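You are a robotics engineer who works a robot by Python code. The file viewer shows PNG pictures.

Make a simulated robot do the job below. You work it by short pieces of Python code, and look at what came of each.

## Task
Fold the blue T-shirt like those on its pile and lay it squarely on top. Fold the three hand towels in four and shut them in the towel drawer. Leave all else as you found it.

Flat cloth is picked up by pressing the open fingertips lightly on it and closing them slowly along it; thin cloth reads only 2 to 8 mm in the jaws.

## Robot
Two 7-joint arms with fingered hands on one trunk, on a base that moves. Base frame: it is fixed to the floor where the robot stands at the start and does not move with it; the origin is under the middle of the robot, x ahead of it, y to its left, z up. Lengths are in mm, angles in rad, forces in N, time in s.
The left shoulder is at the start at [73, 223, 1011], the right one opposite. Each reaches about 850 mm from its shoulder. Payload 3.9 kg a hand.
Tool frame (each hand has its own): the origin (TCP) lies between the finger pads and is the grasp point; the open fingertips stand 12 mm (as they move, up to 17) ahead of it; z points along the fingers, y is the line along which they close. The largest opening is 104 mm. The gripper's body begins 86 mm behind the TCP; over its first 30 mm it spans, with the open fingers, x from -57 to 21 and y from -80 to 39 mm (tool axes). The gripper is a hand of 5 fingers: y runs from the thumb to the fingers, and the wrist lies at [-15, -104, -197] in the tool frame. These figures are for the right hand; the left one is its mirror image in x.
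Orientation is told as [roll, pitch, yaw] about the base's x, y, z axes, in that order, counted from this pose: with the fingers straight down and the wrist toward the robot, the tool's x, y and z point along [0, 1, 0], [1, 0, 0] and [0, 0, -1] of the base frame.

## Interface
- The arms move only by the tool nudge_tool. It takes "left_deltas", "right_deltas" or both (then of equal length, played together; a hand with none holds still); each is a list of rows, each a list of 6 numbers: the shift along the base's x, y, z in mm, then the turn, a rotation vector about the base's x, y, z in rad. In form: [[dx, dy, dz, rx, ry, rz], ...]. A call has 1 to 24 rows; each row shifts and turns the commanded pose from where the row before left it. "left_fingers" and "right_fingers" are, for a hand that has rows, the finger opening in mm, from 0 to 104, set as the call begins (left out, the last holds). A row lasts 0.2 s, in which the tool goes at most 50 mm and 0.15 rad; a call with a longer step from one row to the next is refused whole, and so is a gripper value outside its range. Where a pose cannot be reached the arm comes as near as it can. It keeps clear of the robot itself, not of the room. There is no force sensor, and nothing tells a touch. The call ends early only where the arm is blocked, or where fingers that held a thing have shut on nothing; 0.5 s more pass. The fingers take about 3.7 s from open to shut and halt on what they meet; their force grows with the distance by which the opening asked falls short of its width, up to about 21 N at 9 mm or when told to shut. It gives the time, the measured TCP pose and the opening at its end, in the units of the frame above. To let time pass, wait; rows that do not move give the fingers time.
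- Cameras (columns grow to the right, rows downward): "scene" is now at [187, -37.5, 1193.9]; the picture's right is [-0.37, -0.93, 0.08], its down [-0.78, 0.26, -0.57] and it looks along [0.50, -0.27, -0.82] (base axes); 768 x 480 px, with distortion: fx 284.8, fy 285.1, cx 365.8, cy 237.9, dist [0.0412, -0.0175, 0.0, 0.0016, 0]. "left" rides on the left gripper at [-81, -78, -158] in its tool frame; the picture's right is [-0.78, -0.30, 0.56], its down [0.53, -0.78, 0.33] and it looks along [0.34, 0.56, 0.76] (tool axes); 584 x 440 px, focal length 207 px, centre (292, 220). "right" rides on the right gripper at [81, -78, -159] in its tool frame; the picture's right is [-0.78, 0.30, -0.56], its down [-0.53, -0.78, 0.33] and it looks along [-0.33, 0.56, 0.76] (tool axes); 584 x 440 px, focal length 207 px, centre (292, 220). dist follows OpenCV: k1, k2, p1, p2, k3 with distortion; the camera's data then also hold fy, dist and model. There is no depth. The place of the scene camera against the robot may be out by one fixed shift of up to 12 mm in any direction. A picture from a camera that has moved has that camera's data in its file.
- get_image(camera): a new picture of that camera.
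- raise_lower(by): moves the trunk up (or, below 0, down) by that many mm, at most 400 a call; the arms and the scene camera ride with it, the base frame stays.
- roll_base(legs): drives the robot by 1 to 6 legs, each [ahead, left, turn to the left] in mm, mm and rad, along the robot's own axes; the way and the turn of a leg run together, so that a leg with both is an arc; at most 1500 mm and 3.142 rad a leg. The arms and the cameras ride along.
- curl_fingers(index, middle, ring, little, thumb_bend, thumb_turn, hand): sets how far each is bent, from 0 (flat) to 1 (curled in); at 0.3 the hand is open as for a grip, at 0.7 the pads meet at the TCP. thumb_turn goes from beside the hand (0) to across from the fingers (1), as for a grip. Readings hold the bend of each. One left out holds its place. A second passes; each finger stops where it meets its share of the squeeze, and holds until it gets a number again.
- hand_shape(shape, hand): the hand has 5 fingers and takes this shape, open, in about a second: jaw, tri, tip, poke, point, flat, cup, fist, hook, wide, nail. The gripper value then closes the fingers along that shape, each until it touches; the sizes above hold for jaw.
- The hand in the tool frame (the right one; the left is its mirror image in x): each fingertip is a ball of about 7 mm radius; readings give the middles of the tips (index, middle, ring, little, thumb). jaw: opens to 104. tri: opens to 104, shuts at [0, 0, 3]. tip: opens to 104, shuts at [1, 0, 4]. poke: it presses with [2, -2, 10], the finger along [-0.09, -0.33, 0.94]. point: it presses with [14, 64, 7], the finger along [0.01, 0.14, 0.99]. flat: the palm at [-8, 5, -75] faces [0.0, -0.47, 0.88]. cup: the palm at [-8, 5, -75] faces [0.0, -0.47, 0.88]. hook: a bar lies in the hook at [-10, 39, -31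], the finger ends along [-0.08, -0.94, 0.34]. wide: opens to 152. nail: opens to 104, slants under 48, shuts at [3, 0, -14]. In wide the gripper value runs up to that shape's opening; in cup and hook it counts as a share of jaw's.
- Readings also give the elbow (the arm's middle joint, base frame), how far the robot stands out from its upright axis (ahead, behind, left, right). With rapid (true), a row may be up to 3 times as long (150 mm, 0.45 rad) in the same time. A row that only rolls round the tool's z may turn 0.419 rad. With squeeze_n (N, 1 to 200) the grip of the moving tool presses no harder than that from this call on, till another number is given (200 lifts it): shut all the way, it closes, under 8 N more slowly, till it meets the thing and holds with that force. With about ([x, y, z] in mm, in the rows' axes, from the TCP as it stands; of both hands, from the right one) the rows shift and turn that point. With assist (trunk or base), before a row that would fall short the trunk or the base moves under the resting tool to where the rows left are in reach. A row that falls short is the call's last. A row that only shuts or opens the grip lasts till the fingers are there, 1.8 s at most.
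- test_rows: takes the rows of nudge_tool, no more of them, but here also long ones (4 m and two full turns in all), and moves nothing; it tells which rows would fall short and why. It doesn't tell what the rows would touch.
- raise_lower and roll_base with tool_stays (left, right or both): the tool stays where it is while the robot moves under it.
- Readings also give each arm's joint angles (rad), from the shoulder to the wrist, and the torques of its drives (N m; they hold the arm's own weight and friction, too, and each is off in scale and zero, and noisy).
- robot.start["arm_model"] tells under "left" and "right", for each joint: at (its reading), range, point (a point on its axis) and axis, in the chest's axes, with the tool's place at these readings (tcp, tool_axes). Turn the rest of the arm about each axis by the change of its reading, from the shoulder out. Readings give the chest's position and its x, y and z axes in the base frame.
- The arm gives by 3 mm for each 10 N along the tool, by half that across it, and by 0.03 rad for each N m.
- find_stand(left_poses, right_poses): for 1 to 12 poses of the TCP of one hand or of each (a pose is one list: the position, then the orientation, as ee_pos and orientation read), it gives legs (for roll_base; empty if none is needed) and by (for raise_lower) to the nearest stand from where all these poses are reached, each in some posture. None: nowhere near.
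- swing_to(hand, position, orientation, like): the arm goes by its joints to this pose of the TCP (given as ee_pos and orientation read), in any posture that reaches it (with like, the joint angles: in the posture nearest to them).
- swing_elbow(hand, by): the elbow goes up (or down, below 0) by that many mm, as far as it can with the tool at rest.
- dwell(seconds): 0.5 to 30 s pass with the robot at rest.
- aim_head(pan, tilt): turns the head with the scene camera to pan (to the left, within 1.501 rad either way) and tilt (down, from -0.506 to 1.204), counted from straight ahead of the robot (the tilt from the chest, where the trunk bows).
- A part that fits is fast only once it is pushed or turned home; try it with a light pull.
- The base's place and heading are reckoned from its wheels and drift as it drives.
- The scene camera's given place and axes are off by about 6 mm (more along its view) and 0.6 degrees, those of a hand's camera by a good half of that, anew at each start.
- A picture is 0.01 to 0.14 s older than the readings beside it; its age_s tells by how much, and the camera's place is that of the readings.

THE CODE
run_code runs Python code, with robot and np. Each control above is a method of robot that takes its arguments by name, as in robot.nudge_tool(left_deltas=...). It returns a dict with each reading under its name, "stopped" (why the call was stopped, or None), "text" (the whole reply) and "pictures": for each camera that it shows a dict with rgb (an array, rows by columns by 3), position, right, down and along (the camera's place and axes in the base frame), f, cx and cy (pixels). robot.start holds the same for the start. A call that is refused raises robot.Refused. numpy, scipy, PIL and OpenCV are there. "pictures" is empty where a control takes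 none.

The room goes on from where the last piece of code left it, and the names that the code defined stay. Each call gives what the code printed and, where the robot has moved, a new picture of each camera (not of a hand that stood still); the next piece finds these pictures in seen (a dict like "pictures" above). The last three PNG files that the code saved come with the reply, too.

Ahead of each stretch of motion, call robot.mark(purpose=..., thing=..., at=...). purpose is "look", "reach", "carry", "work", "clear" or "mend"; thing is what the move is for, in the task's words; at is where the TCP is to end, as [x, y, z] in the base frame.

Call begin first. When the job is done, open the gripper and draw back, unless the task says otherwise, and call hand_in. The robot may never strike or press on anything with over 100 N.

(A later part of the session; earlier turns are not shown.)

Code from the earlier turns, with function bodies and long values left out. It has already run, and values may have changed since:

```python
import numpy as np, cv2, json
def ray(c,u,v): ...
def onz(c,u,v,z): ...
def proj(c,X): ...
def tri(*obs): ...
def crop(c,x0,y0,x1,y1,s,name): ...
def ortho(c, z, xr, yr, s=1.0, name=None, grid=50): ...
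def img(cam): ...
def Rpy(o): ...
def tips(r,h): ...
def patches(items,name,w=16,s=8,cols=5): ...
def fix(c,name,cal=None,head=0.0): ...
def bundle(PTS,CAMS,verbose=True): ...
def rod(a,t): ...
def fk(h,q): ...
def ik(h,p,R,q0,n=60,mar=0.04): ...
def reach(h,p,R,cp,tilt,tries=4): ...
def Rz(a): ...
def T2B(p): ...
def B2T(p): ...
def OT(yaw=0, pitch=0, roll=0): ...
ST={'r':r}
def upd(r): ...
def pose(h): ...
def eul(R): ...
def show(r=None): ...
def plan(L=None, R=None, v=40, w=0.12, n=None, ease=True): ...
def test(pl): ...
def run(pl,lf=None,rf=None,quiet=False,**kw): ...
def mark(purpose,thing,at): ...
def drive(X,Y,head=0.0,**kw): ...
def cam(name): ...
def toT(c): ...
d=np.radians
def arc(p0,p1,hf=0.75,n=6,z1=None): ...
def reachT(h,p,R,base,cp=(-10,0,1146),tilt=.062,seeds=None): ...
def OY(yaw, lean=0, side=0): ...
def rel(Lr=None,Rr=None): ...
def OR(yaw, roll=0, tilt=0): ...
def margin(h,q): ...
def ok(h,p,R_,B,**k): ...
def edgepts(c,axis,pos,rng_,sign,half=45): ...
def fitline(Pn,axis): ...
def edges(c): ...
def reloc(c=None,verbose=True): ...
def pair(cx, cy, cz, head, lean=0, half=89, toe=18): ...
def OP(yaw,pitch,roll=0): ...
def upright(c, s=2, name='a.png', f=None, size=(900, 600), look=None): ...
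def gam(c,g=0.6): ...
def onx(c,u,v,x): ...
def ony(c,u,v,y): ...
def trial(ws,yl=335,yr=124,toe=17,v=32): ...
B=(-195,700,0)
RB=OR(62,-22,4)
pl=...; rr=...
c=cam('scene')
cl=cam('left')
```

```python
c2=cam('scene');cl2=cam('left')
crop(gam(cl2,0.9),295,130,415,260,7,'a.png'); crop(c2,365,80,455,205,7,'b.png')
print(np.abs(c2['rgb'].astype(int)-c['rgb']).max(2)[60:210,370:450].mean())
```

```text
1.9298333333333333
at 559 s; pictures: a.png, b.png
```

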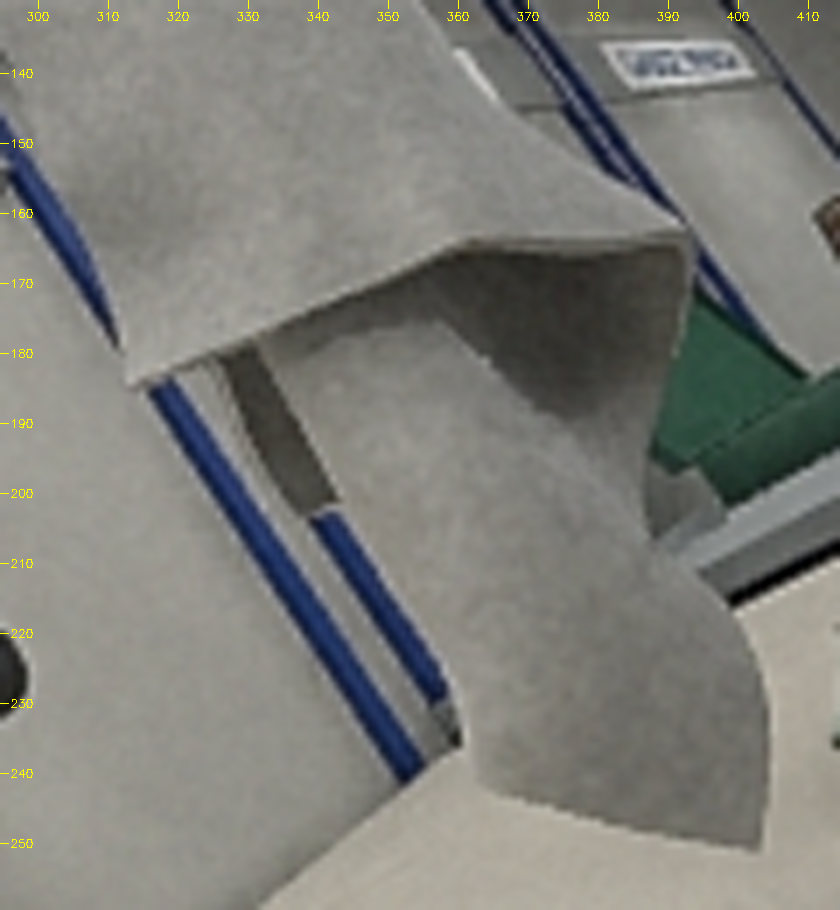

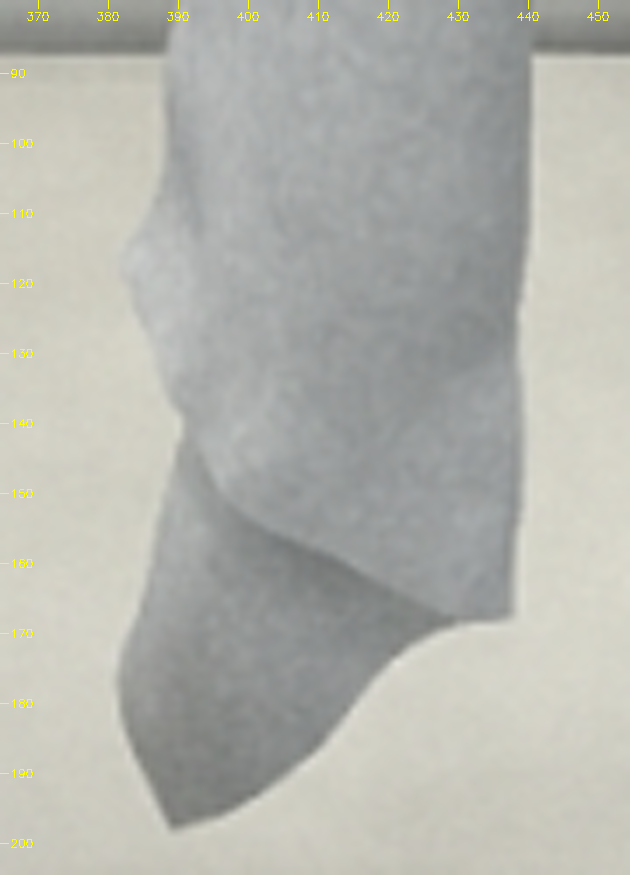

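```python
def ray(c,u,v,ts): 
    p=onx(c,u,v,c['position'][0]+100)-c['position']; p/=np.linalg.norm(p); return c['position']+np.outer(ts,p)
for uv in ((313,184.5),(337,175),(360,164),(393,163),(303,158),(403.5,251)):
    P=ray(cl2,*uv,np.arange(280,420,20)); q,_=proj(c2,P)
    print(uv); print(np.c_[P,q].round(0))
```

```text
Traceback (most recent call last):
  File "code162", line 4, in <module>
    P=ray(cl2,*uv,np.arange(280,420,20)); q,_=proj(c2,P)
  File "code162", line 2, in ray
    p=onx(c,u,v,c['position'][0]+100)-c['position']; p/=np.linalg.norm(p); return c['position']+np.outer(ts,p)
      ~~~^^^^^^^^^^^^^^^^^^^^^^^^^^^^
  File "code94", line 4, in onx
    p=onz(c,u,v,c['position'][2]-100); dd=p-c['position']; return c['position']+dd*(x-c['position'][0])/dd[0]
  File "code2", line 11, in onz
    o,d=ray(c,u,v); return o+d*(z-o[2])/d[2]
        ~~~^^^^^^^
TypeError: ray() missing 1 required positional argument: 'ts'
at 559 s; pictures: none, as the robot has not moved
```

```python
import linecache,ast
for nm in ('code2',):
    src=''.join(linecache.getlines(nm))
    for n in ast.parse(src).body:
        if isinstance(n,ast.FunctionDef) and n.name=='ray':
            s_=ast.get_source_segment(src,n); print(s_); exec(s_,globals())
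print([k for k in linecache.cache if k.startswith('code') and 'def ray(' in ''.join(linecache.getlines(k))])
for uv in ((313,184.5),(337,175),(360,164),(393,163),(303,158),(403.5,251)):
    o,dd=ray(cl2,*uv); dd=dd/np.linalg.norm(dd); P=o+np.outer(np.arange(300,420,15),dd); q,_=proj(c2,P)
    print(uv); print(np.c_[P,q].round(0))
```

```text
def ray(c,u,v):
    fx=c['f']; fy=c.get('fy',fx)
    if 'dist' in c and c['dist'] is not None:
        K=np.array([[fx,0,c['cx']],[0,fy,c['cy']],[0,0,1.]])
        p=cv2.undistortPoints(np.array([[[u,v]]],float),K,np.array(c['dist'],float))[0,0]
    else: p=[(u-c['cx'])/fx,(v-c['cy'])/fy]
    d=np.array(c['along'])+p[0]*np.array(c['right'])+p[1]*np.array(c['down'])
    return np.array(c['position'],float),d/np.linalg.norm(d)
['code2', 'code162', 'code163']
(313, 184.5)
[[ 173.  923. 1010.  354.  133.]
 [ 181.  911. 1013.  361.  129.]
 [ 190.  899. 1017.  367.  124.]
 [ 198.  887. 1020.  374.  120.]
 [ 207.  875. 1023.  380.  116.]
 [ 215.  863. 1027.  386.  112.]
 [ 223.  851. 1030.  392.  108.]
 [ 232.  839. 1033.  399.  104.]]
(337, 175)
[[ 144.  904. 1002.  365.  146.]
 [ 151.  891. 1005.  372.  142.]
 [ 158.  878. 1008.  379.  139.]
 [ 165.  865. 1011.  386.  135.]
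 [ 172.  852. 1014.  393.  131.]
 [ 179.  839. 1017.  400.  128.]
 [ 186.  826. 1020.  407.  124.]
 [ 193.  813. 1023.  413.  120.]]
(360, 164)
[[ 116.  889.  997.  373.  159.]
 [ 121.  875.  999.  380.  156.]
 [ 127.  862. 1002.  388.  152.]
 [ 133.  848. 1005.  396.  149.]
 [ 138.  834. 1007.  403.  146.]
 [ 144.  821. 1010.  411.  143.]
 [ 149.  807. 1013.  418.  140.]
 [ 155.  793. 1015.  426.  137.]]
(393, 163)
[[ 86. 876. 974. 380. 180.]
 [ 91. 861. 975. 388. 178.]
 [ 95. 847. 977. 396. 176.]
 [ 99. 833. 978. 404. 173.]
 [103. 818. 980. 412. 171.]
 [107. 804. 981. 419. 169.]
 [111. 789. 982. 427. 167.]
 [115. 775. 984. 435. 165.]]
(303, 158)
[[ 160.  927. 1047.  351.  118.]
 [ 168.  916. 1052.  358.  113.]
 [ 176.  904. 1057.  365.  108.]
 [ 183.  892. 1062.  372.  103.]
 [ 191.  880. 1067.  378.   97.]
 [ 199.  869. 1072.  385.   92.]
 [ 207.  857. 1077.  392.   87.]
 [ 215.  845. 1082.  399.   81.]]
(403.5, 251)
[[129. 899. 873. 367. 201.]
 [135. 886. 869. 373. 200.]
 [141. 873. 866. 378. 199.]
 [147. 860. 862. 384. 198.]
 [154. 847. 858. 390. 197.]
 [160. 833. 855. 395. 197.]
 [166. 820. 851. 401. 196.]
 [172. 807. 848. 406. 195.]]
at 559 s; pictures: none, as the robot has not moved
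```

```python
def OC(psi,s): return Rz(d(psi))@OY(0,0,-s)
B=(-397,894,0)
print(OC(-50,90).round(2))
for s_ in (55,70,90):
    print(s_,[(psi,ok('left',(188,866,1043),OC(psi,s_),B)) for psi in (0,-20,-35,-50,-65)])
for psi,s_ in ((-35,75),(-50,75),(-45,90)):
    R_=OC(psi,s_); pre=np.array([188,866,1043])-60*R_[:,2]
    pl=plan([((215,985,1020),OC(-20,s_)),(pre,R_),((188,866,1043),R_)],None,v=30,w=0.13); print(psi,s_,pre.round(),end=' '); rr=test(pl)
```

```text
[[ 0.    0.64 -0.77]
 [ 0.   -0.77 -0.64]
 [-1.    0.   -0.  ]]
55 [(0, '0.04 '), (-20, '0.79 '), (-35, '0.69 '), (-50, '0.43 '), (-65, '  -  ')]
70 [(0, '0.04 '), (-20, '0.58 '), (-35, '0.52 '), (-50, '  -  '), (-65, '  -  ')]
90 [(0, '0.19 '), (-20, '0.33 '), (-35, '0.31 '), (-50, '  -  '), (-65, '  -  ')]
-35 75 [ 221.  913. 1059.] N 19 every row is in reach
left fingertips at the last pose, as now bent (base frame): [[713.0, 377.0, 1048.0], [715.0, 382.0, 1032.0], [718.0, 389.0, 1016.0], [727.0, 402.0, 1005.0], [647.0, 413.0, 1042.0]]
-50 75 [ 232.  903. 1059.] N 20 left hand would fall short: row 16, 17 (row 16: the arm is stretched; short by 20.0 mm and 0.105 rad; the last pose is in reach with the trunk moved by -50.0 mm; with assist the robot looks for a place from which the rows are in reach)
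left fingertips at the last pose, as now bent (base frame): [[706.0, 370.0, 1048.0], [710.0, 374.0, 1032.0], [715.0, 380.0, 1016.0], [727.0, 390.0, 1005.0], [652.0, 422.0, 1042.0]]
-45 90 [ 230.  908. 1043.] N 21 left hand would fall short: row 17, 18 (row 17: the arm is stretched; short by 14.0 mm and 0.07 rad; the last pose is in reach with the trunk moved by -150.0 mm; with assist the robot looks for a place from which the rows are in reach)
left fingertips at the last pose, as now bent (base frame): [[709.0, 374.0, 1049.0], [710.0, 374.0, 1032.0], [712.0, 377.0, 1015.0], [721.0, 385.0, 1000.0], [650.0, 419.0, 1043.0]]
at 559 s; pictures: scene
```

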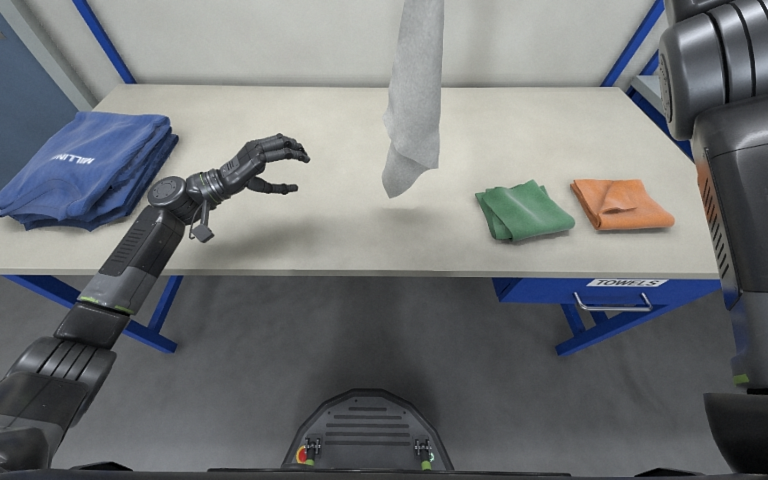

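```python
Rc=OC(-38,72); G=np.array([188,866,1043.]); pre=G-55*Rc[:,2]
mark('reach','white hand towel',G)
pl=plan([((212,985,1020),OC(-22,72)),(pre,Rc),(G-14*Rc[:,2],Rc)],None,v=28,w=0.13)
rr=test(pl); assert 'every row' in rr['text']
run(pl)
c=cam('scene');cl=cam('left');cr=cam('right')
crop(c,320,50,470,205,6,'a.png')
upright(gam(cl,0.9),look=G,f=700,name='b.png',size=(900,800));
print([B2T(t).round() for t in tips(ST['r'],'left')])
```

```text
N 18 every row is in reach
left fingertips at the last pose, as now bent (base frame): [[718.0, 387.0, 1052.0], [721.0, 393.0, 1036.0], [725.0, 400.0, 1021.0], [735.0, 413.0, 1010.0], [654.0, 427.0, 1047.0]]
t 563.0 stopped None
left [ 196.9  875.9 1047.5] [-1.26  0.   -0.67] w 59.4 q [1.388, 0.283, -1.086, 0.744, 2.377, -1.225, 0.002] el [ -56. 1188. 1076.] tq [14.04, -0.09, 6.1, 2.26, 1.27, -0.07, -0.29]
right [ 190.9  828.  1279.5] [ 0.   -0.61  1.57] w 0.0 q [1.852, 0.22, -0.726, 0.494, 2.058, -1.632, -0.984] el [ -58.  609. 1229.] tq [20.0, -0.89, 3.51, 3.5, 1.15, 0.63, 0.0]
base [-397.  894.    0.] -0.003 chest [-406.  892. 1147.] tilt 0.065 [-262.0, 129.0]
[array([ 223.,  849., 1051.]), array([ 226.,  853., 1036.]), array([ 231.,  859., 1020.]), array([ 242.,  871., 1010.]), array([ 165.,  897., 1047.])]
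at 564 s; pictures: scene, left, a.png, b.png
```

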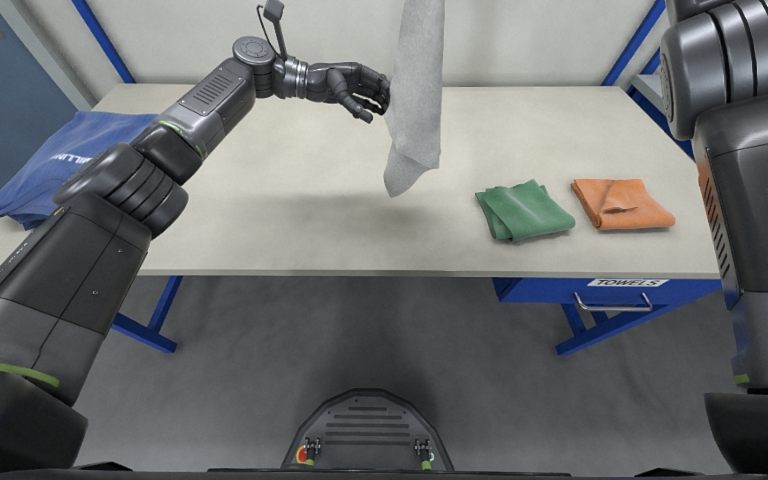

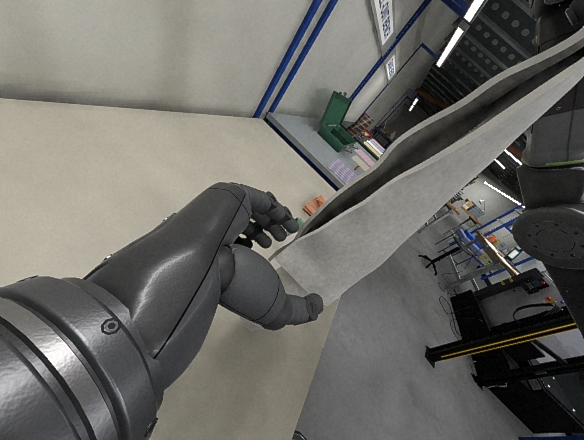

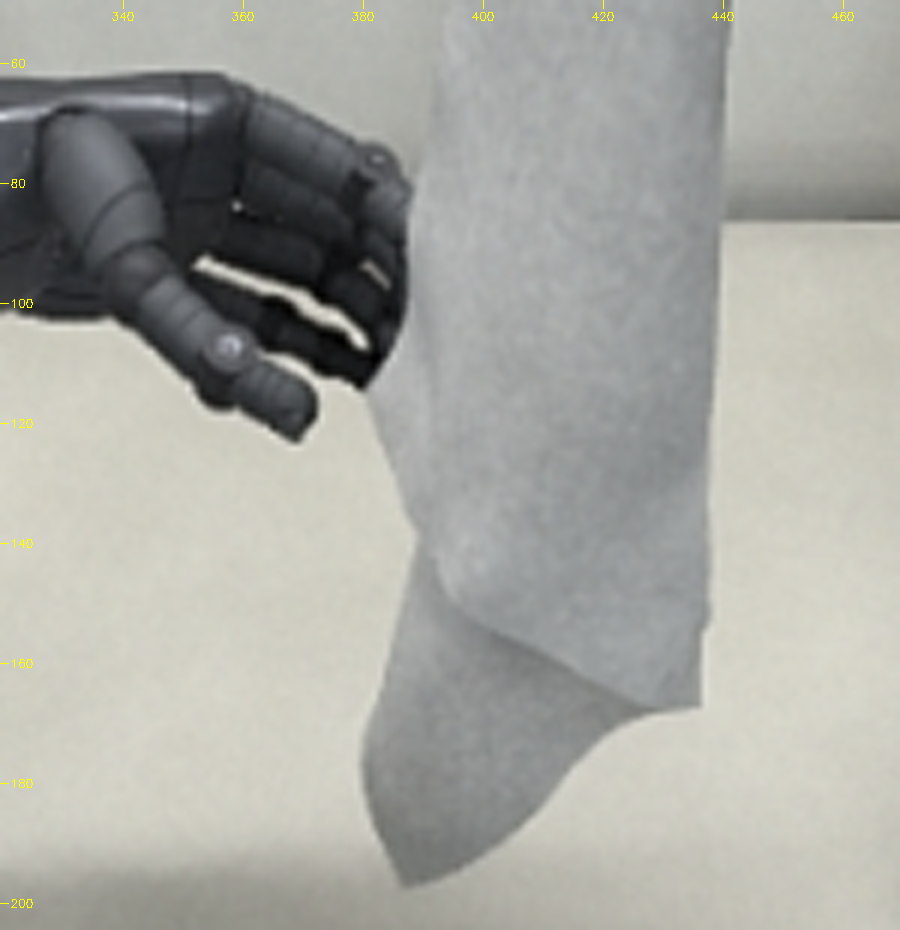

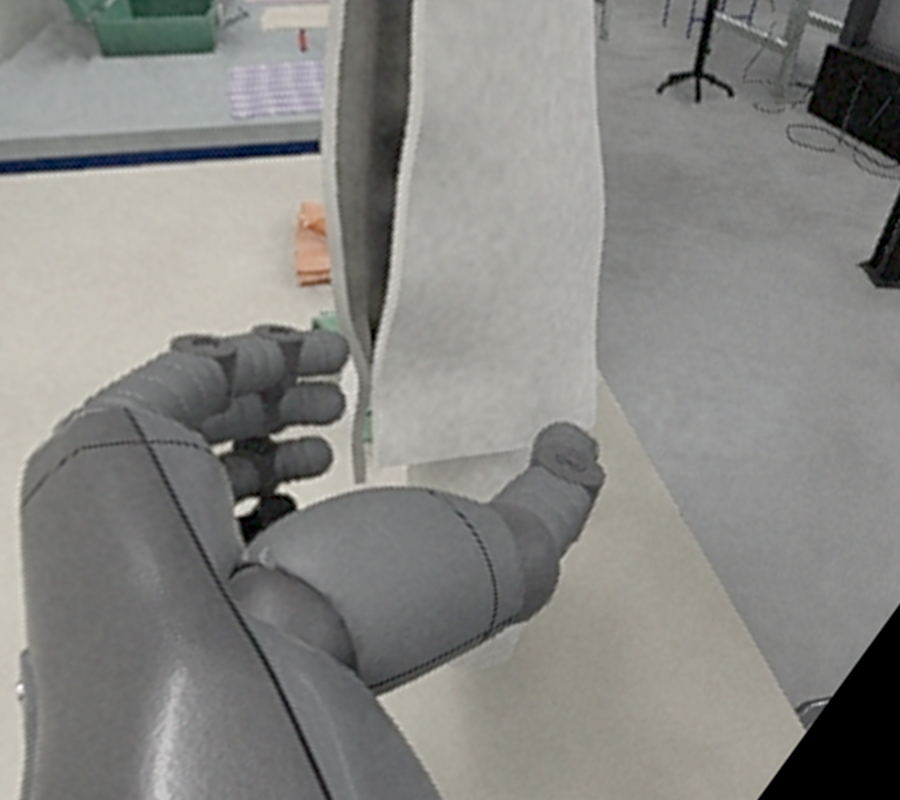

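```python
def up2raw(c,look,f,size,u,v):
    a=np.array(look)-c['position']; a=a/np.linalg.norm(a); r=np.cross(a,[0,0,1.]); r/=np.linalg.norm(r); dn=np.cross(a,r)
    return proj(c,(c['position']+300*(a+(u-size[0]/2)/f*r+(v-size[1]/2)/f*dn))[None])[0][0]
q1=up2raw(cl,G,700,(900,800),360,482); q2=up2raw(cl,G,700,(900,800),379,466)
print(q1,tri((cl,*q1),(cl2,338,203)),q2,tri((cl,*q2),(cl2,313,184.5)))
```

```text
[267.613 257.798] (array([215.7, 829. , 976.9]), [1.0, 1.0]) [274.808 259.325] (array([ 210.2,  870.4, 1024.5]), [0.2, 0.2])
at 564 s; pictures: none, as the robot has not moved
```

```python
run(plan([((192,871,1043),Rc)],None,v=8),quiet=True)
run(rel([[0,0,0]]*11,None),lf=0)
cl=cam('left')
upright(gam(cl,0.9),look=G,f=700,name='b.png',size=(900,800))
def lvl(sp=236,X=170,Z=1170,yc=905):
    return plan([((195,935,1075),OC(-30,55)),((185,995,1130),Rz(d(-20))@OY(0,15,-25)),((X,yc+sp/2,Z),OP(-16,25))],
                [((190,815,1250),OP(65,35)),((180,795,1205),OP(38,30)),((X,yc-sp/2,Z),OP(16,25))],v=28,w=0.11)
pl=lvl(); rr=test(pl)
```

```text
t 571.0 stopped None
left [ 191.1  871.8 1043.3] [-1.25  0.   -0.66] w 0.0 q [1.368, 0.309, -1.089, 0.819, 2.36, -1.178, 0.026] el [ -59. 1197. 1071.] tq [13.86, 0.49, 6.01, 2.5, 1.16, 0.06, -0.24]
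right [ 190.9  828.1 1279.3] [ 0.   -0.61  1.57] w 0.0 q [1.85, 0.22, -0.726, 0.494, 2.058, -1.63, -0.984] el [ -58.  609. 1229.] tq [20.16, -0.8, 3.16, 3.86, 1.15, 0.66, 0.03]
base [-397.  894.    0.] -0.003 chest [-406.  892. 1147.] tilt 0.065 [-262.0, 129.0]
N 17 every row is in reach
left fingertips at the last pose, as now bent (base frame): [[646.0, 544.0, 1167.0], [648.0, 562.0, 1168.0], [645.0, 579.0, 1170.0], [643.0, 594.0, 1181.0], [634.0, 551.0, 1162.0]]
right fingertips at the last pose, as now bent (base frame): [[676.0, 326.0, 1168.0], [686.0, 311.0, 1168.0], [686.0, 295.0, 1170.0], [689.0, 278.0, 1182.0], [666.0, 314.0, 1162.0]]
at 572 s; pictures: scene, left, b.png
```

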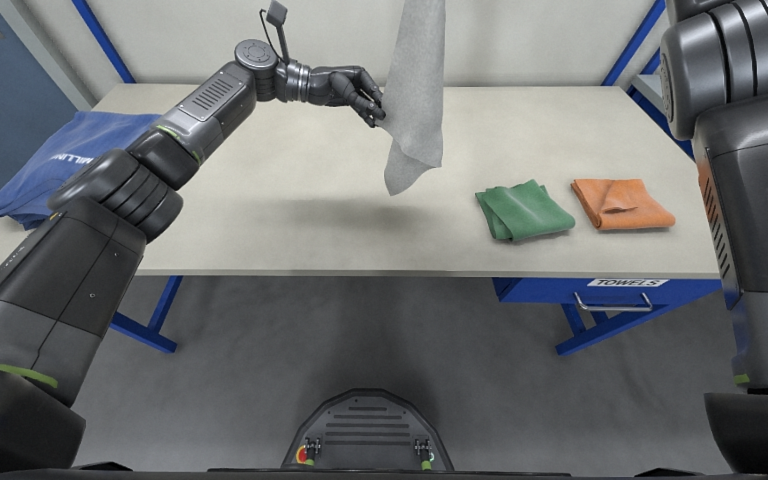

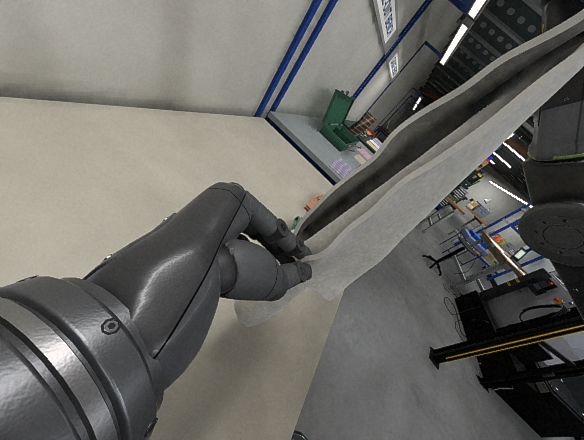

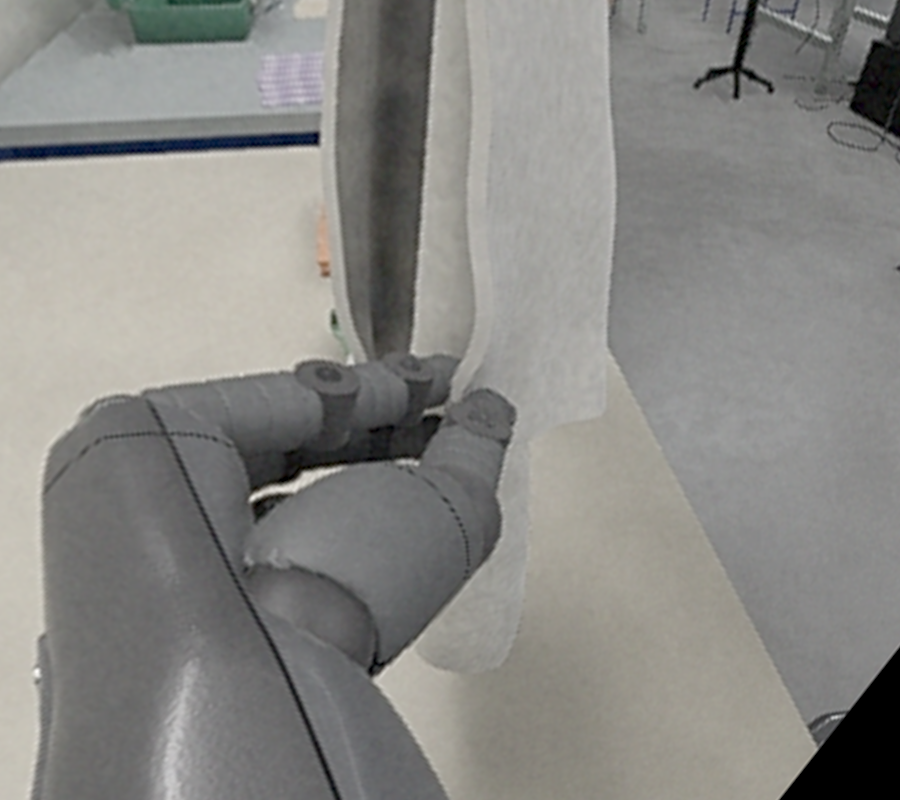

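```python
mark('work','white hand towel',(170,1023,1170))
run(pl)
c=cam('scene');cl=cam('left');cr=cam('right')
crop(c,240,0,490,260,3.6,'a.png')
```

```text
t 575.9 stopped None
left [ 170.2 1023.1 1169.9] [-0.   -0.44 -0.28] w 0.0 q [1.986, 0.827, -1.499, 1.888, 1.068, -1.079, 0.96] el [-146. 1341. 1228.] tq [9.84, -1.3, 8.65, -0.71, -0.76, 0.48, -0.23]
right [ 168.8  787.  1170.6] [-0.   -0.44  0.28] w 0.0 q [1.728, 0.696, -1.161, 1.868, 0.949, -1.293, 0.88] el [-110.  472. 1178.] tq [15.22, -0.59, 7.24, -0.7, -0.71, 0.77, -0.05]
base [-397.  894.    0.] -0.003 chest [-407.  893. 1147.] tilt 0.064 [-262.0, 129.0]
at 578 s; pictures: scene, right, left, a.png
```

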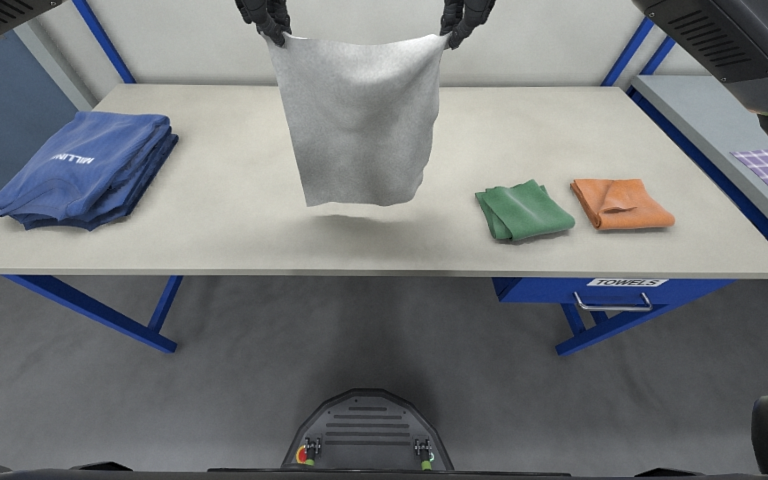

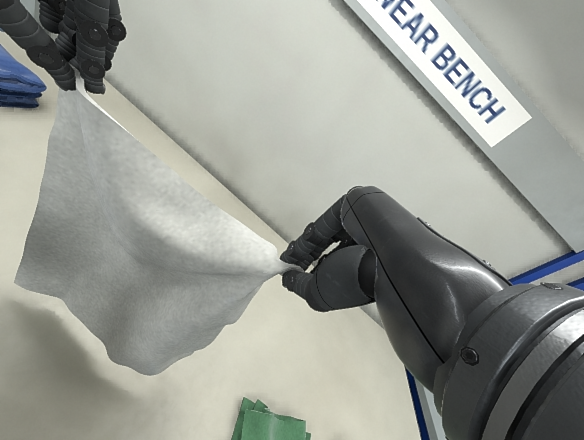

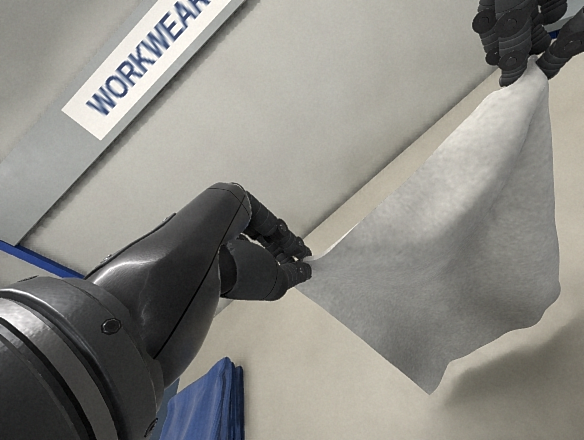

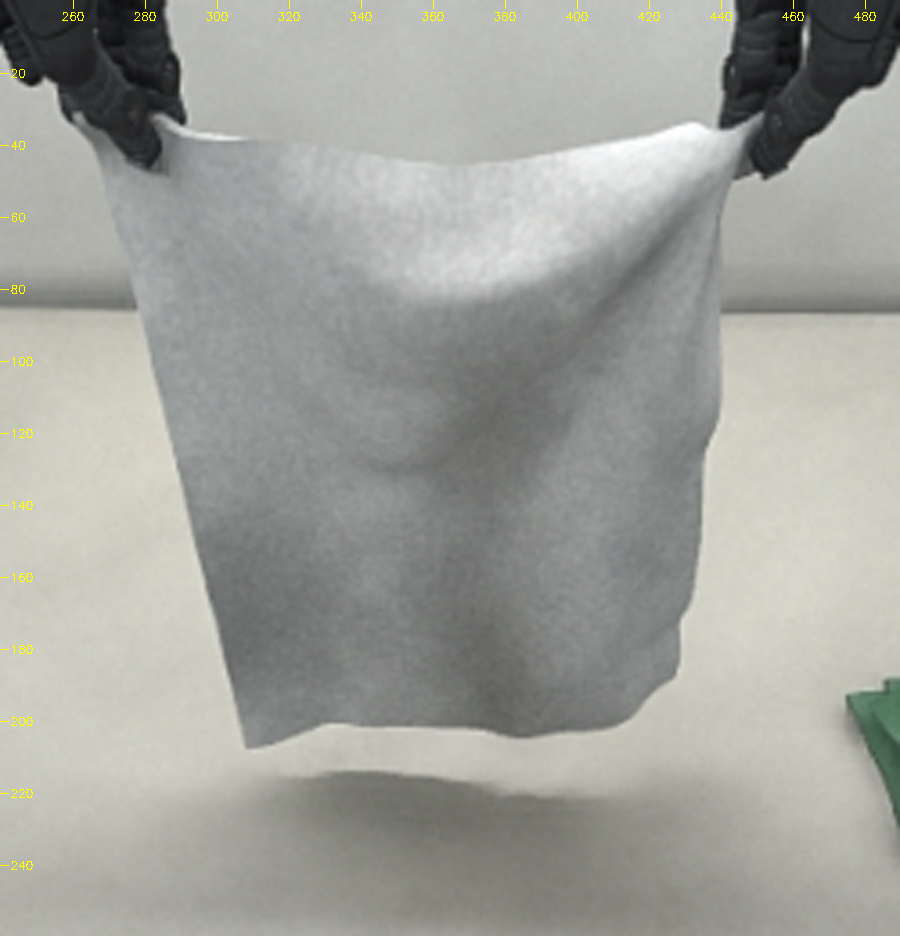

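```python
mark('work','white hand towel',(-10,1028,1165))
pl=plan([((80,1026,1175),OP(-15,4)),((-10,1028,1165),OP(-14,-18))],[((80,784,1175),OP(10,4)),((-10,782,1165),OP(4,-18))],v=24,w=0.1)
rr=test(pl); assert 'every row' in rr['text']
run(pl)
c=cam('scene');cl=cam('left');cr=cam('right')
crop(c,230,80,500,300,3.6,'a.png')
```

```text
N 9 every row is in reach
left fingertips at the last pose, as now bent (base frame): [[464.0, 522.0, 1159.0], [465.0, 540.0, 1160.0], [465.0, 557.0, 1165.0], [472.0, 571.0, 1175.0], [452.0, 530.0, 1164.0]]
right fingertips at the last pose, as now bent (base frame): [[498.0, 293.0, 1160.0], [504.0, 276.0, 1158.0], [505.0, 261.0, 1165.0], [513.0, 246.0, 1177.0], [487.0, 281.0, 1166.0]]
t 581.6 stopped None
left [  -9.7 1027.5 1164.7] [-0.    0.32 -0.25] w 0.0 q [2.199, 0.726, -1.48, 1.864, 1.855, -1.684, 0.942] el [-151. 1317. 1286.] tq [9.1, -1.9, 6.41, -2.15, -0.38, 0.11, -0.14]
right [  -9.9  782.4 1165.2] [-0.    0.31  0.07] w 0.0 q [2.107, 0.621, -1.356, 1.847, 1.773, -1.799, 1.196] el [-127.  493. 1276.] tq [13.04, -1.93, 6.06, -2.35, -0.31, 0.15, 0.03]
base [-397.  894.    0.] -0.003 chest [-408.  893. 1147.] tilt 0.062 [-262.0, 129.0]
at 583 s; pictures: scene, right, left, a.png
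```

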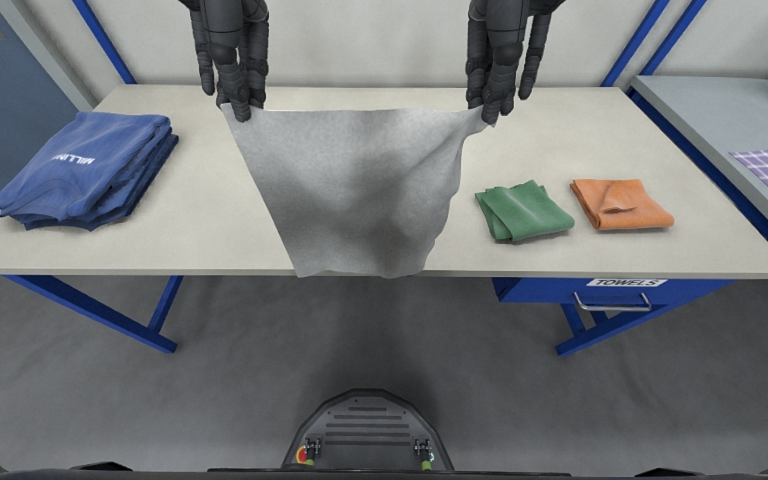

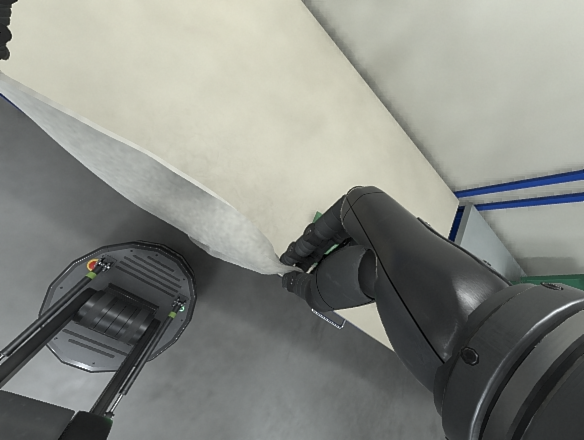

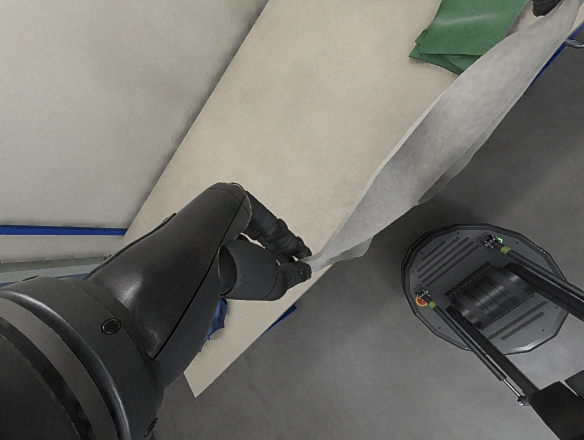

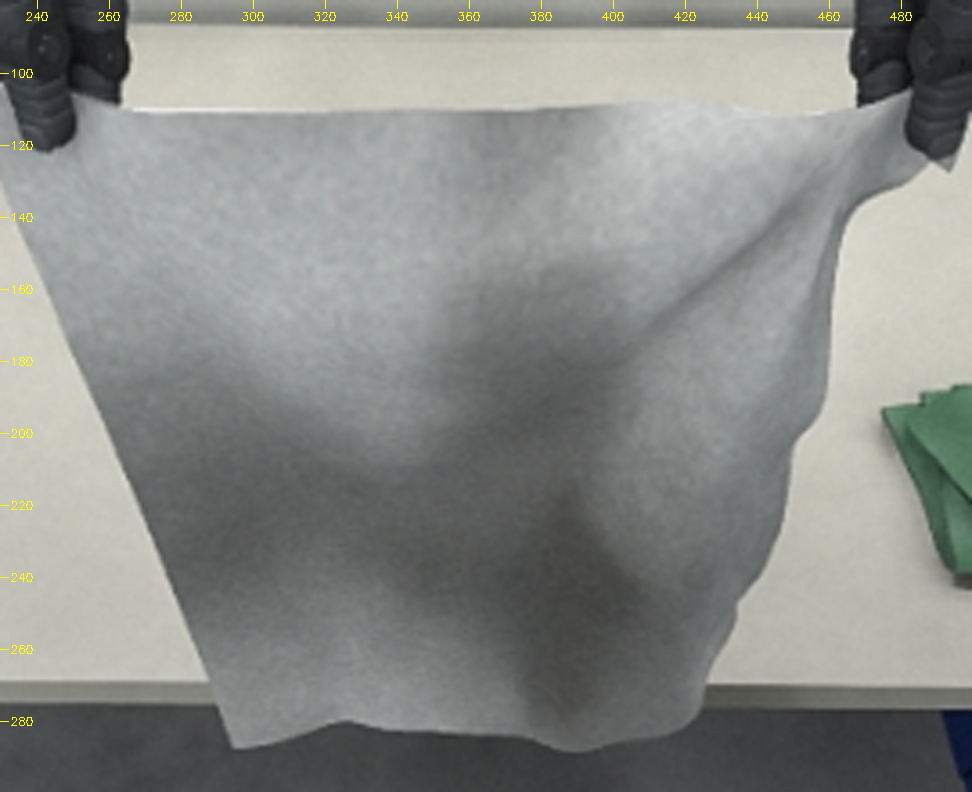

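```python
ws=[((-22,1140),-20),((-20,1095),-20),((30,1048),-12),((150,948),0),((235,865),5),((268,834),8)]
pl=plan([((x,1028,z),OP(-13,p)) for (x,z),p in ws],[((x,782,z),OP(5,p)) for (x,z),p in ws],v=28)
rr=test(pl); assert 'every row' in rr['text']
mark('work','white hand towel',(268,1028,834))
run(pl)
c=cam('scene');cl=cam('left');cr=cam('right')
ortho(c,804,(-100,400),(650,1150),2,'a.png');
```

```text
N 19 every row is in reach
left fingertips at the last pose, as now bent (base frame): [[741.0, 564.0, 829.0], [741.0, 582.0, 830.0], [739.0, 599.0, 834.0], [740.0, 614.0, 846.0], [728.0, 572.0, 828.0]]
right fingertips at the last pose, as now bent (base frame): [[773.0, 333.0, 830.0], [780.0, 317.0, 830.0], [780.0, 302.0, 833.0], [783.0, 286.0, 846.0], [762.0, 320.0, 828.0]]
t 590.1 stopped None
left [ 268.1 1027.8  833.7] [ 0.   -0.14 -0.23] w 0.0 q [1.489, 0.531, -1.751, 1.292, 0.89, -0.691, 0.925] el [ -79. 1262. 1100.] tq [13.09, 1.14, 7.74, 0.24, -0.5, 0.49, -0.21]
right [268.  782.1 833.1] [-0.   -0.13  0.09] w 0.0 q [1.454, 0.435, -1.695, 1.271, 0.766, -0.85, 1.107] el [ -71.  548. 1089.] tq [19.67, -0.49, 7.01, 0.76, -0.58, 0.38, 0.01]
base [-397.  894.    0.] -0.003 chest [-406.  893. 1147.] tilt 0.064 [-262.0, 129.0]
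at 590 s; pictures: scene, right, left, a.png
```

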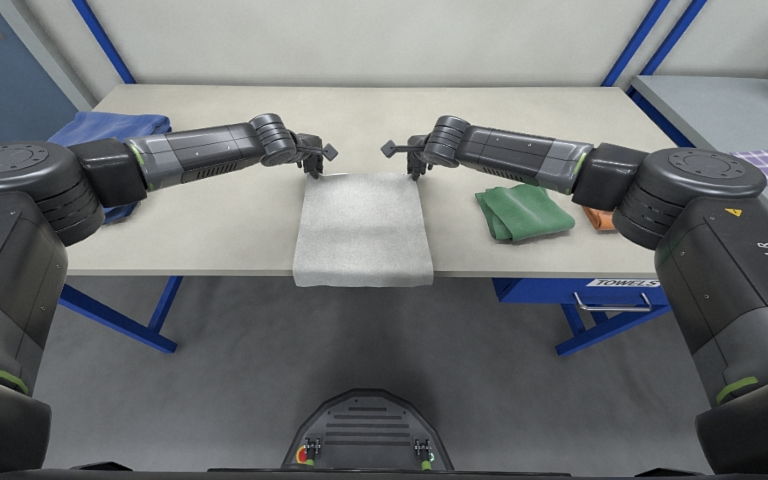

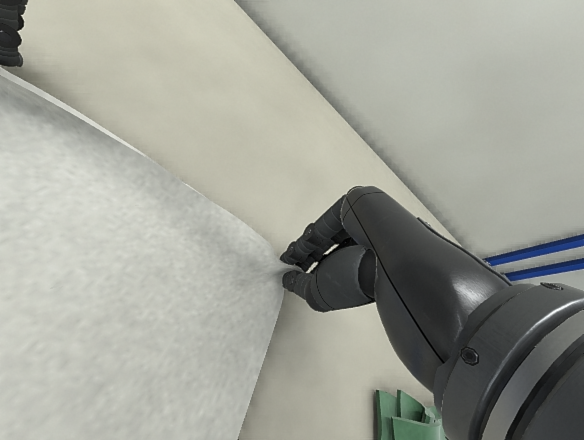

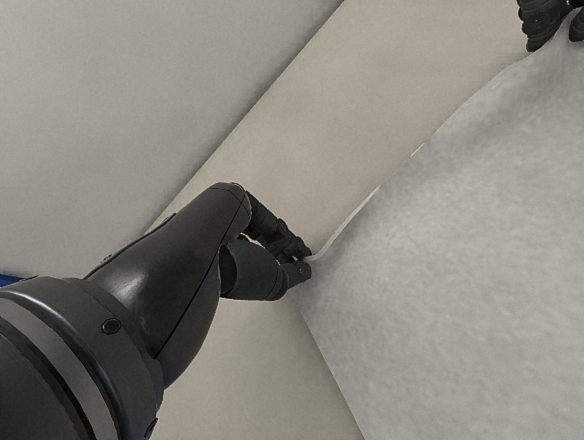

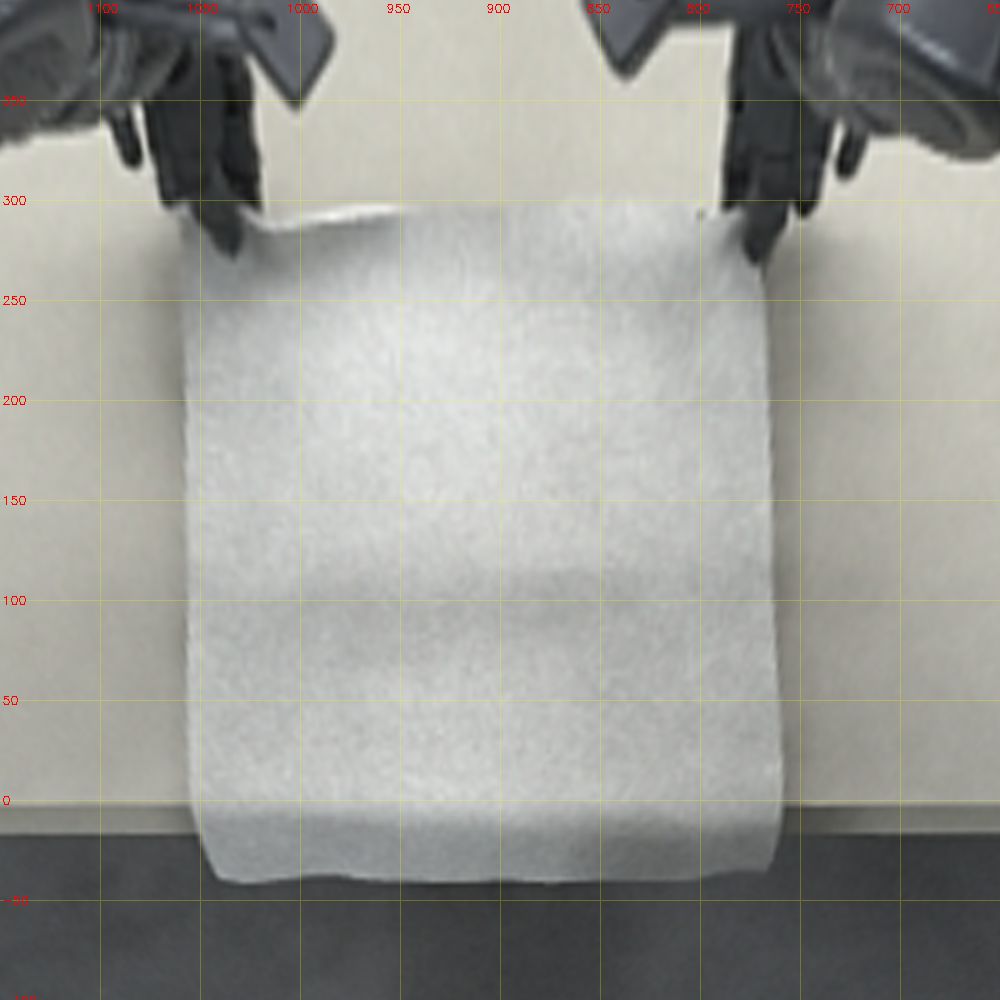

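```python
mark('clear','white hand towel',(278,1045,872))
run(plan([((277,1028,833),OP(-13,8))],[((277,782,833),OP(5,8))],v=8),quiet=True)
pl=plan([((277,1028,834),OP(-13,8)),((281,1032,838),OP(-13,8)),((278,1044,872),OP(-12,10))],[((277,782,834),OP(5,8)),((281,778,838),OP(5,8)),((278,766,872),OP(6,10))],n=10)
run(pl,lf=50,rf=50,quiet=True)
c1=cam('scene'); ortho(c1,804,(-100,400),(650,1150),2,'c.png')
mark('reach','white hand towel',(-14,1034,796))
ws=[((130,885),20),((10,878),42),((-55,835),66),((-58,790),77)]
pl=plan([((x,1034,z),OP(-6,p)) for (x,z),p in ws],[((x,780,z),OP(6,p)) for (x,z),p in ws],v=36,w=0.12)
rr=test(pl); assert 'every row' in rr['text']
run(pl,lf=80,rf=80)
c=cam('scene');cl=cam('left');cr=cam('right')
upright(cr,look=(-20,830,790),f=600,name='a.png',size=(1100,500))
upright(cl,look=(-20,980,790),f=600,name='b.png',size=(1100,500));
```

```text
N 15 every row is in reach
left fingertips at the last pose, as now bent (base frame): [[425.0, 523.0, 821.0], [424.0, 540.0, 821.0], [420.0, 556.0, 822.0], [408.0, 570.0, 826.0], [409.0, 528.0, 758.0]]
right fingertips at the last pose, as now bent (base frame): [[461.0, 286.0, 820.0], [465.0, 269.0, 820.0], [465.0, 253.0, 821.0], [458.0, 235.0, 826.0], [448.0, 276.0, 757.0]]
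t 598.2 stopped None
left [ -57.8 1033.7  790.6] [-0.02 -1.34 -0.09] w 79.3 q [0.499, 0.726, -1.843, 1.791, -1.66, -1.747, 2.11] el [-263. 1317.  910.] tq [3.89, 4.11, 2.78, 4.12, -0.88, -0.77, -0.13]
right [-58.4 779.3 790.3] [-0.01 -1.35  0.12] w 81.5 q [0.501, 0.648, -1.843, 1.766, -1.656, -1.737, 2.054] el [-260.  487.  896.] tq [6.3, 1.62, 2.96, 4.51, -0.8, -0.39, 0.04]
base [-397.  894.    0.] -0.003 chest [-410.  893. 1147.] tilt 0.061 [-262.0, 129.0]
at 598 s; pictures: scene, right, left, c.png, a.png, b.png
```

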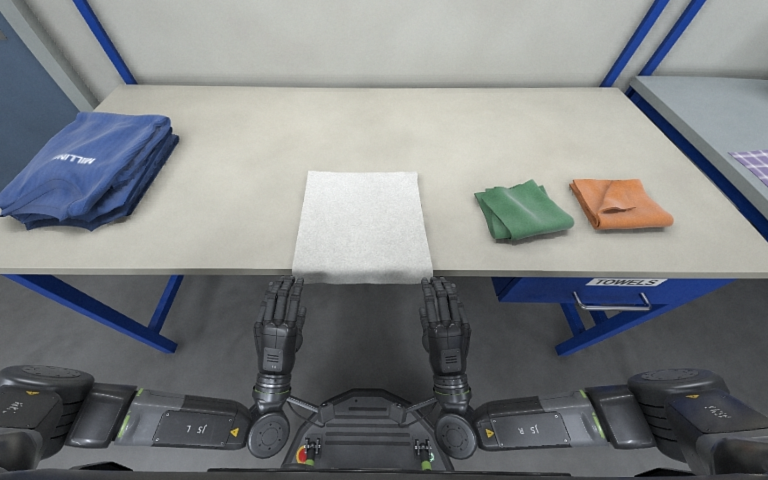

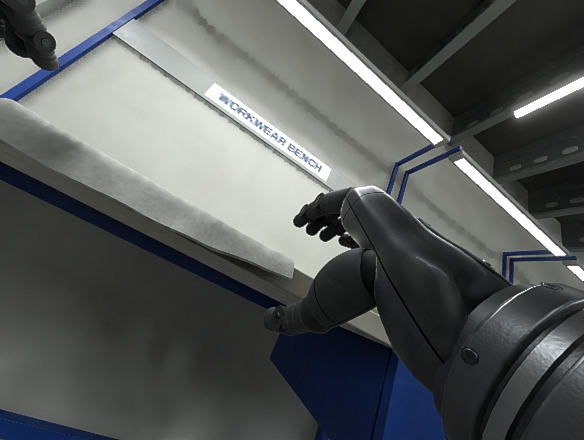

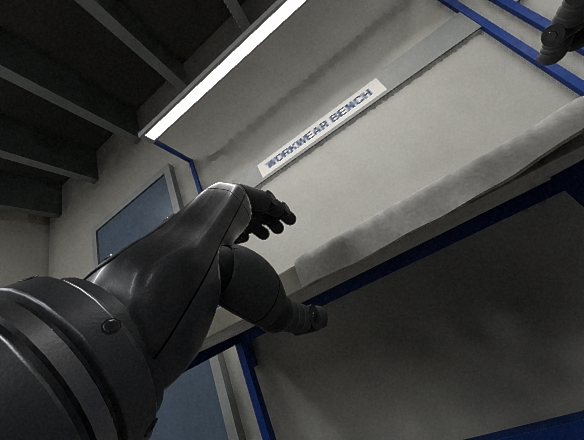

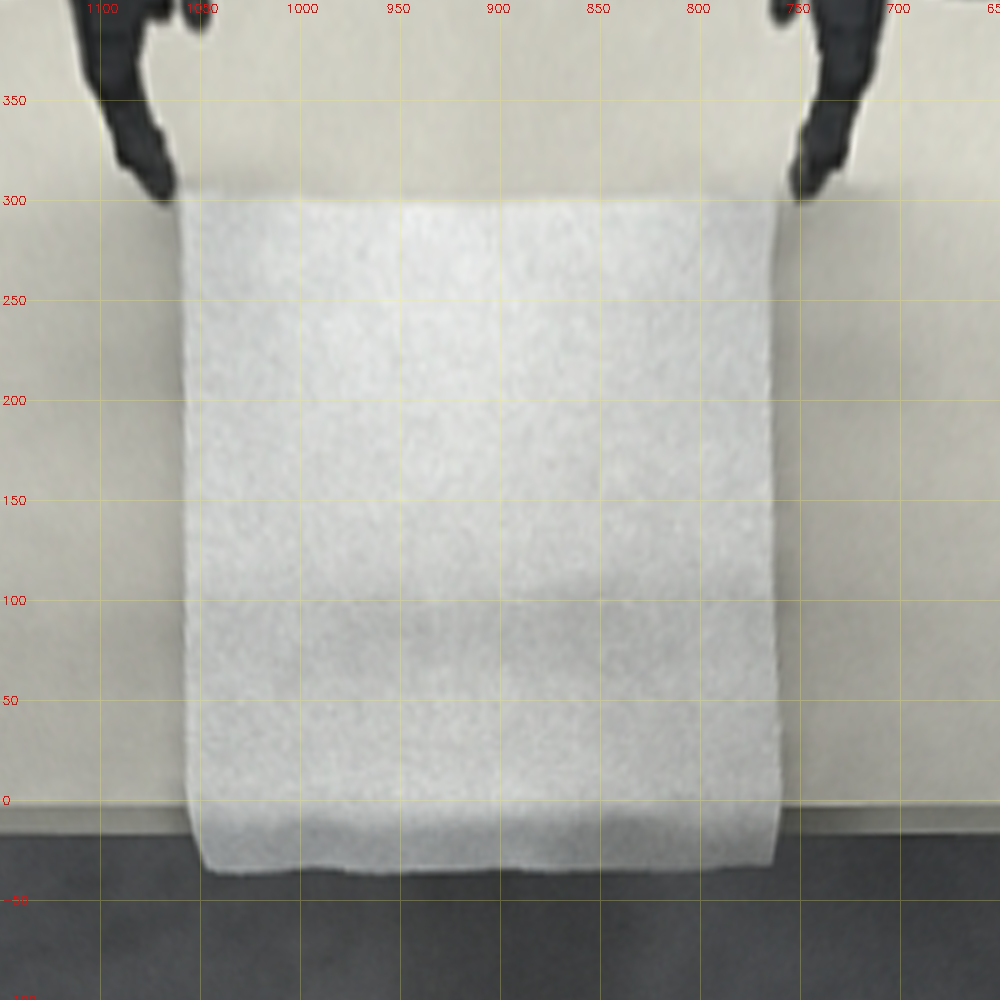

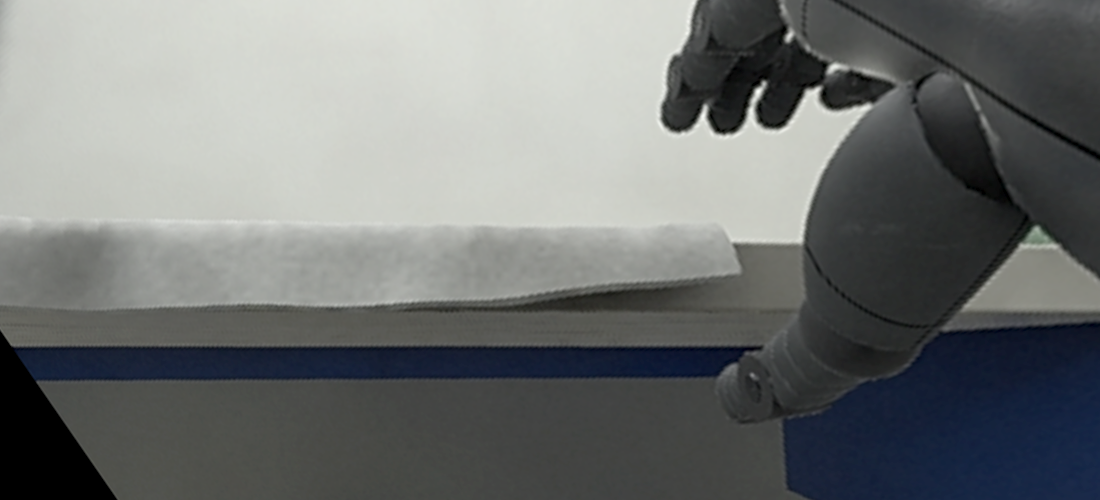

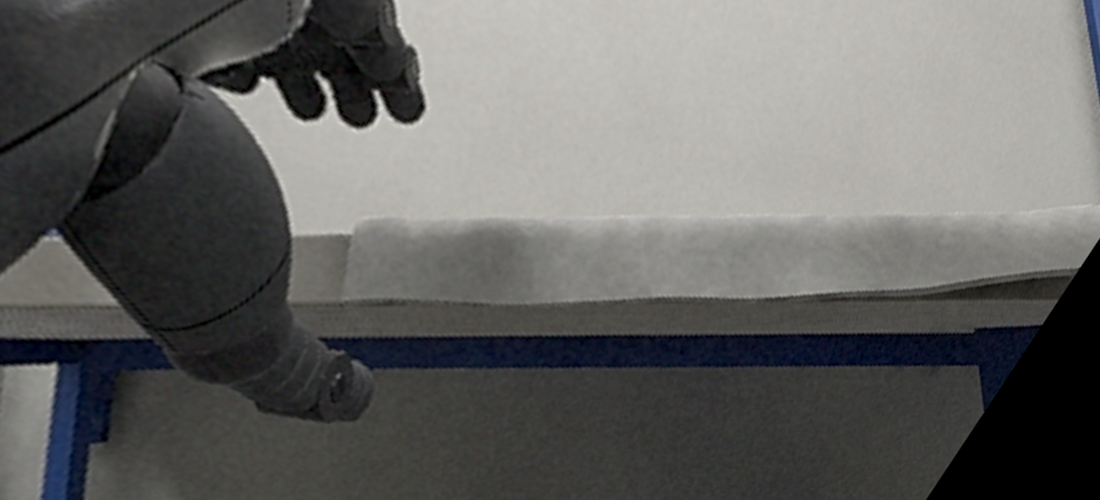

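```python
yl,yr=1035,780
mark('reach','white hand towel',(-12,yl,796))
run(plan([((-2,yl,789),OP(-5,77))],[((-2,yr,789),OP(5,77))],v=15),quiet=True)
rows=[[-0.7,0,0.3]]*7+[[-1.7,0,1.3]]*3+[[0,0,0.5]]*4
run(rel(rows,rows),lf=0,rf=0,quiet=True)
mark('work','white hand towel',(128,yl,938))
ws=[((-3,835),70),((24,878),58),((70,920),38),((128,936),14)]
pl=plan([((x,yl+i*.6,z),OP(-6,p)) for i,((x,z),p) in enumerate(ws)],[((x,yr+i*.6,z),OP(6,p)) for i,((x,z),p) in enumerate(ws)],v=24,w=0.11)
rr=test(pl); assert 'every row' in rr['text']
run(pl)
c=cam('scene');cl=cam('left');cr=cam('right')
ortho(gam(cr,1.6),804,(0,400),(650,1150),2,'a.png');ortho(cl,804,(0,400),(650,1150),2,'b.png');
```

```text
N 13 every row is in reach
left fingertips at the last pose, as now bent (base frame): [[608.0, 551.0, 933.0], [605.0, 571.0, 934.0], [599.0, 586.0, 938.0], [598.0, 602.0, 949.0], [596.0, 556.0, 935.0]]
right fingertips at the last pose, as now bent (base frame): [[643.0, 315.0, 931.0], [649.0, 299.0, 933.0], [648.0, 282.0, 937.0], [679.0, 275.0, 954.0], [629.0, 306.0, 933.0]]
t 610.0 stopped None
left [ 129.3 1037.5  935.2] [ 0.   -0.24 -0.11] w 1.1 q [1.351, 0.838, -1.381, 2.077, 0.576, -1.271, 1.216] el [-141. 1345. 1084.] tq [9.34, 2.17, 7.67, 1.66, -0.93, 0.13, -0.15]
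right [128.3 781.8 933.2] [-0.   -0.24  0.1 ] w 0.0 q [1.272, 0.702, -1.293, 2.044, 0.527, -1.379, 1.194] el [-124.  471. 1058.] tq [14.13, 1.33, 6.72, 2.14, -0.94, 0.25, 0.05]
base [-397.  894.    0.] -0.003 chest [-408.  893. 1147.] tilt 0.063 [-262.0, 129.0]
at 610 s; pictures: scene, right, left, a.png, b.png
```

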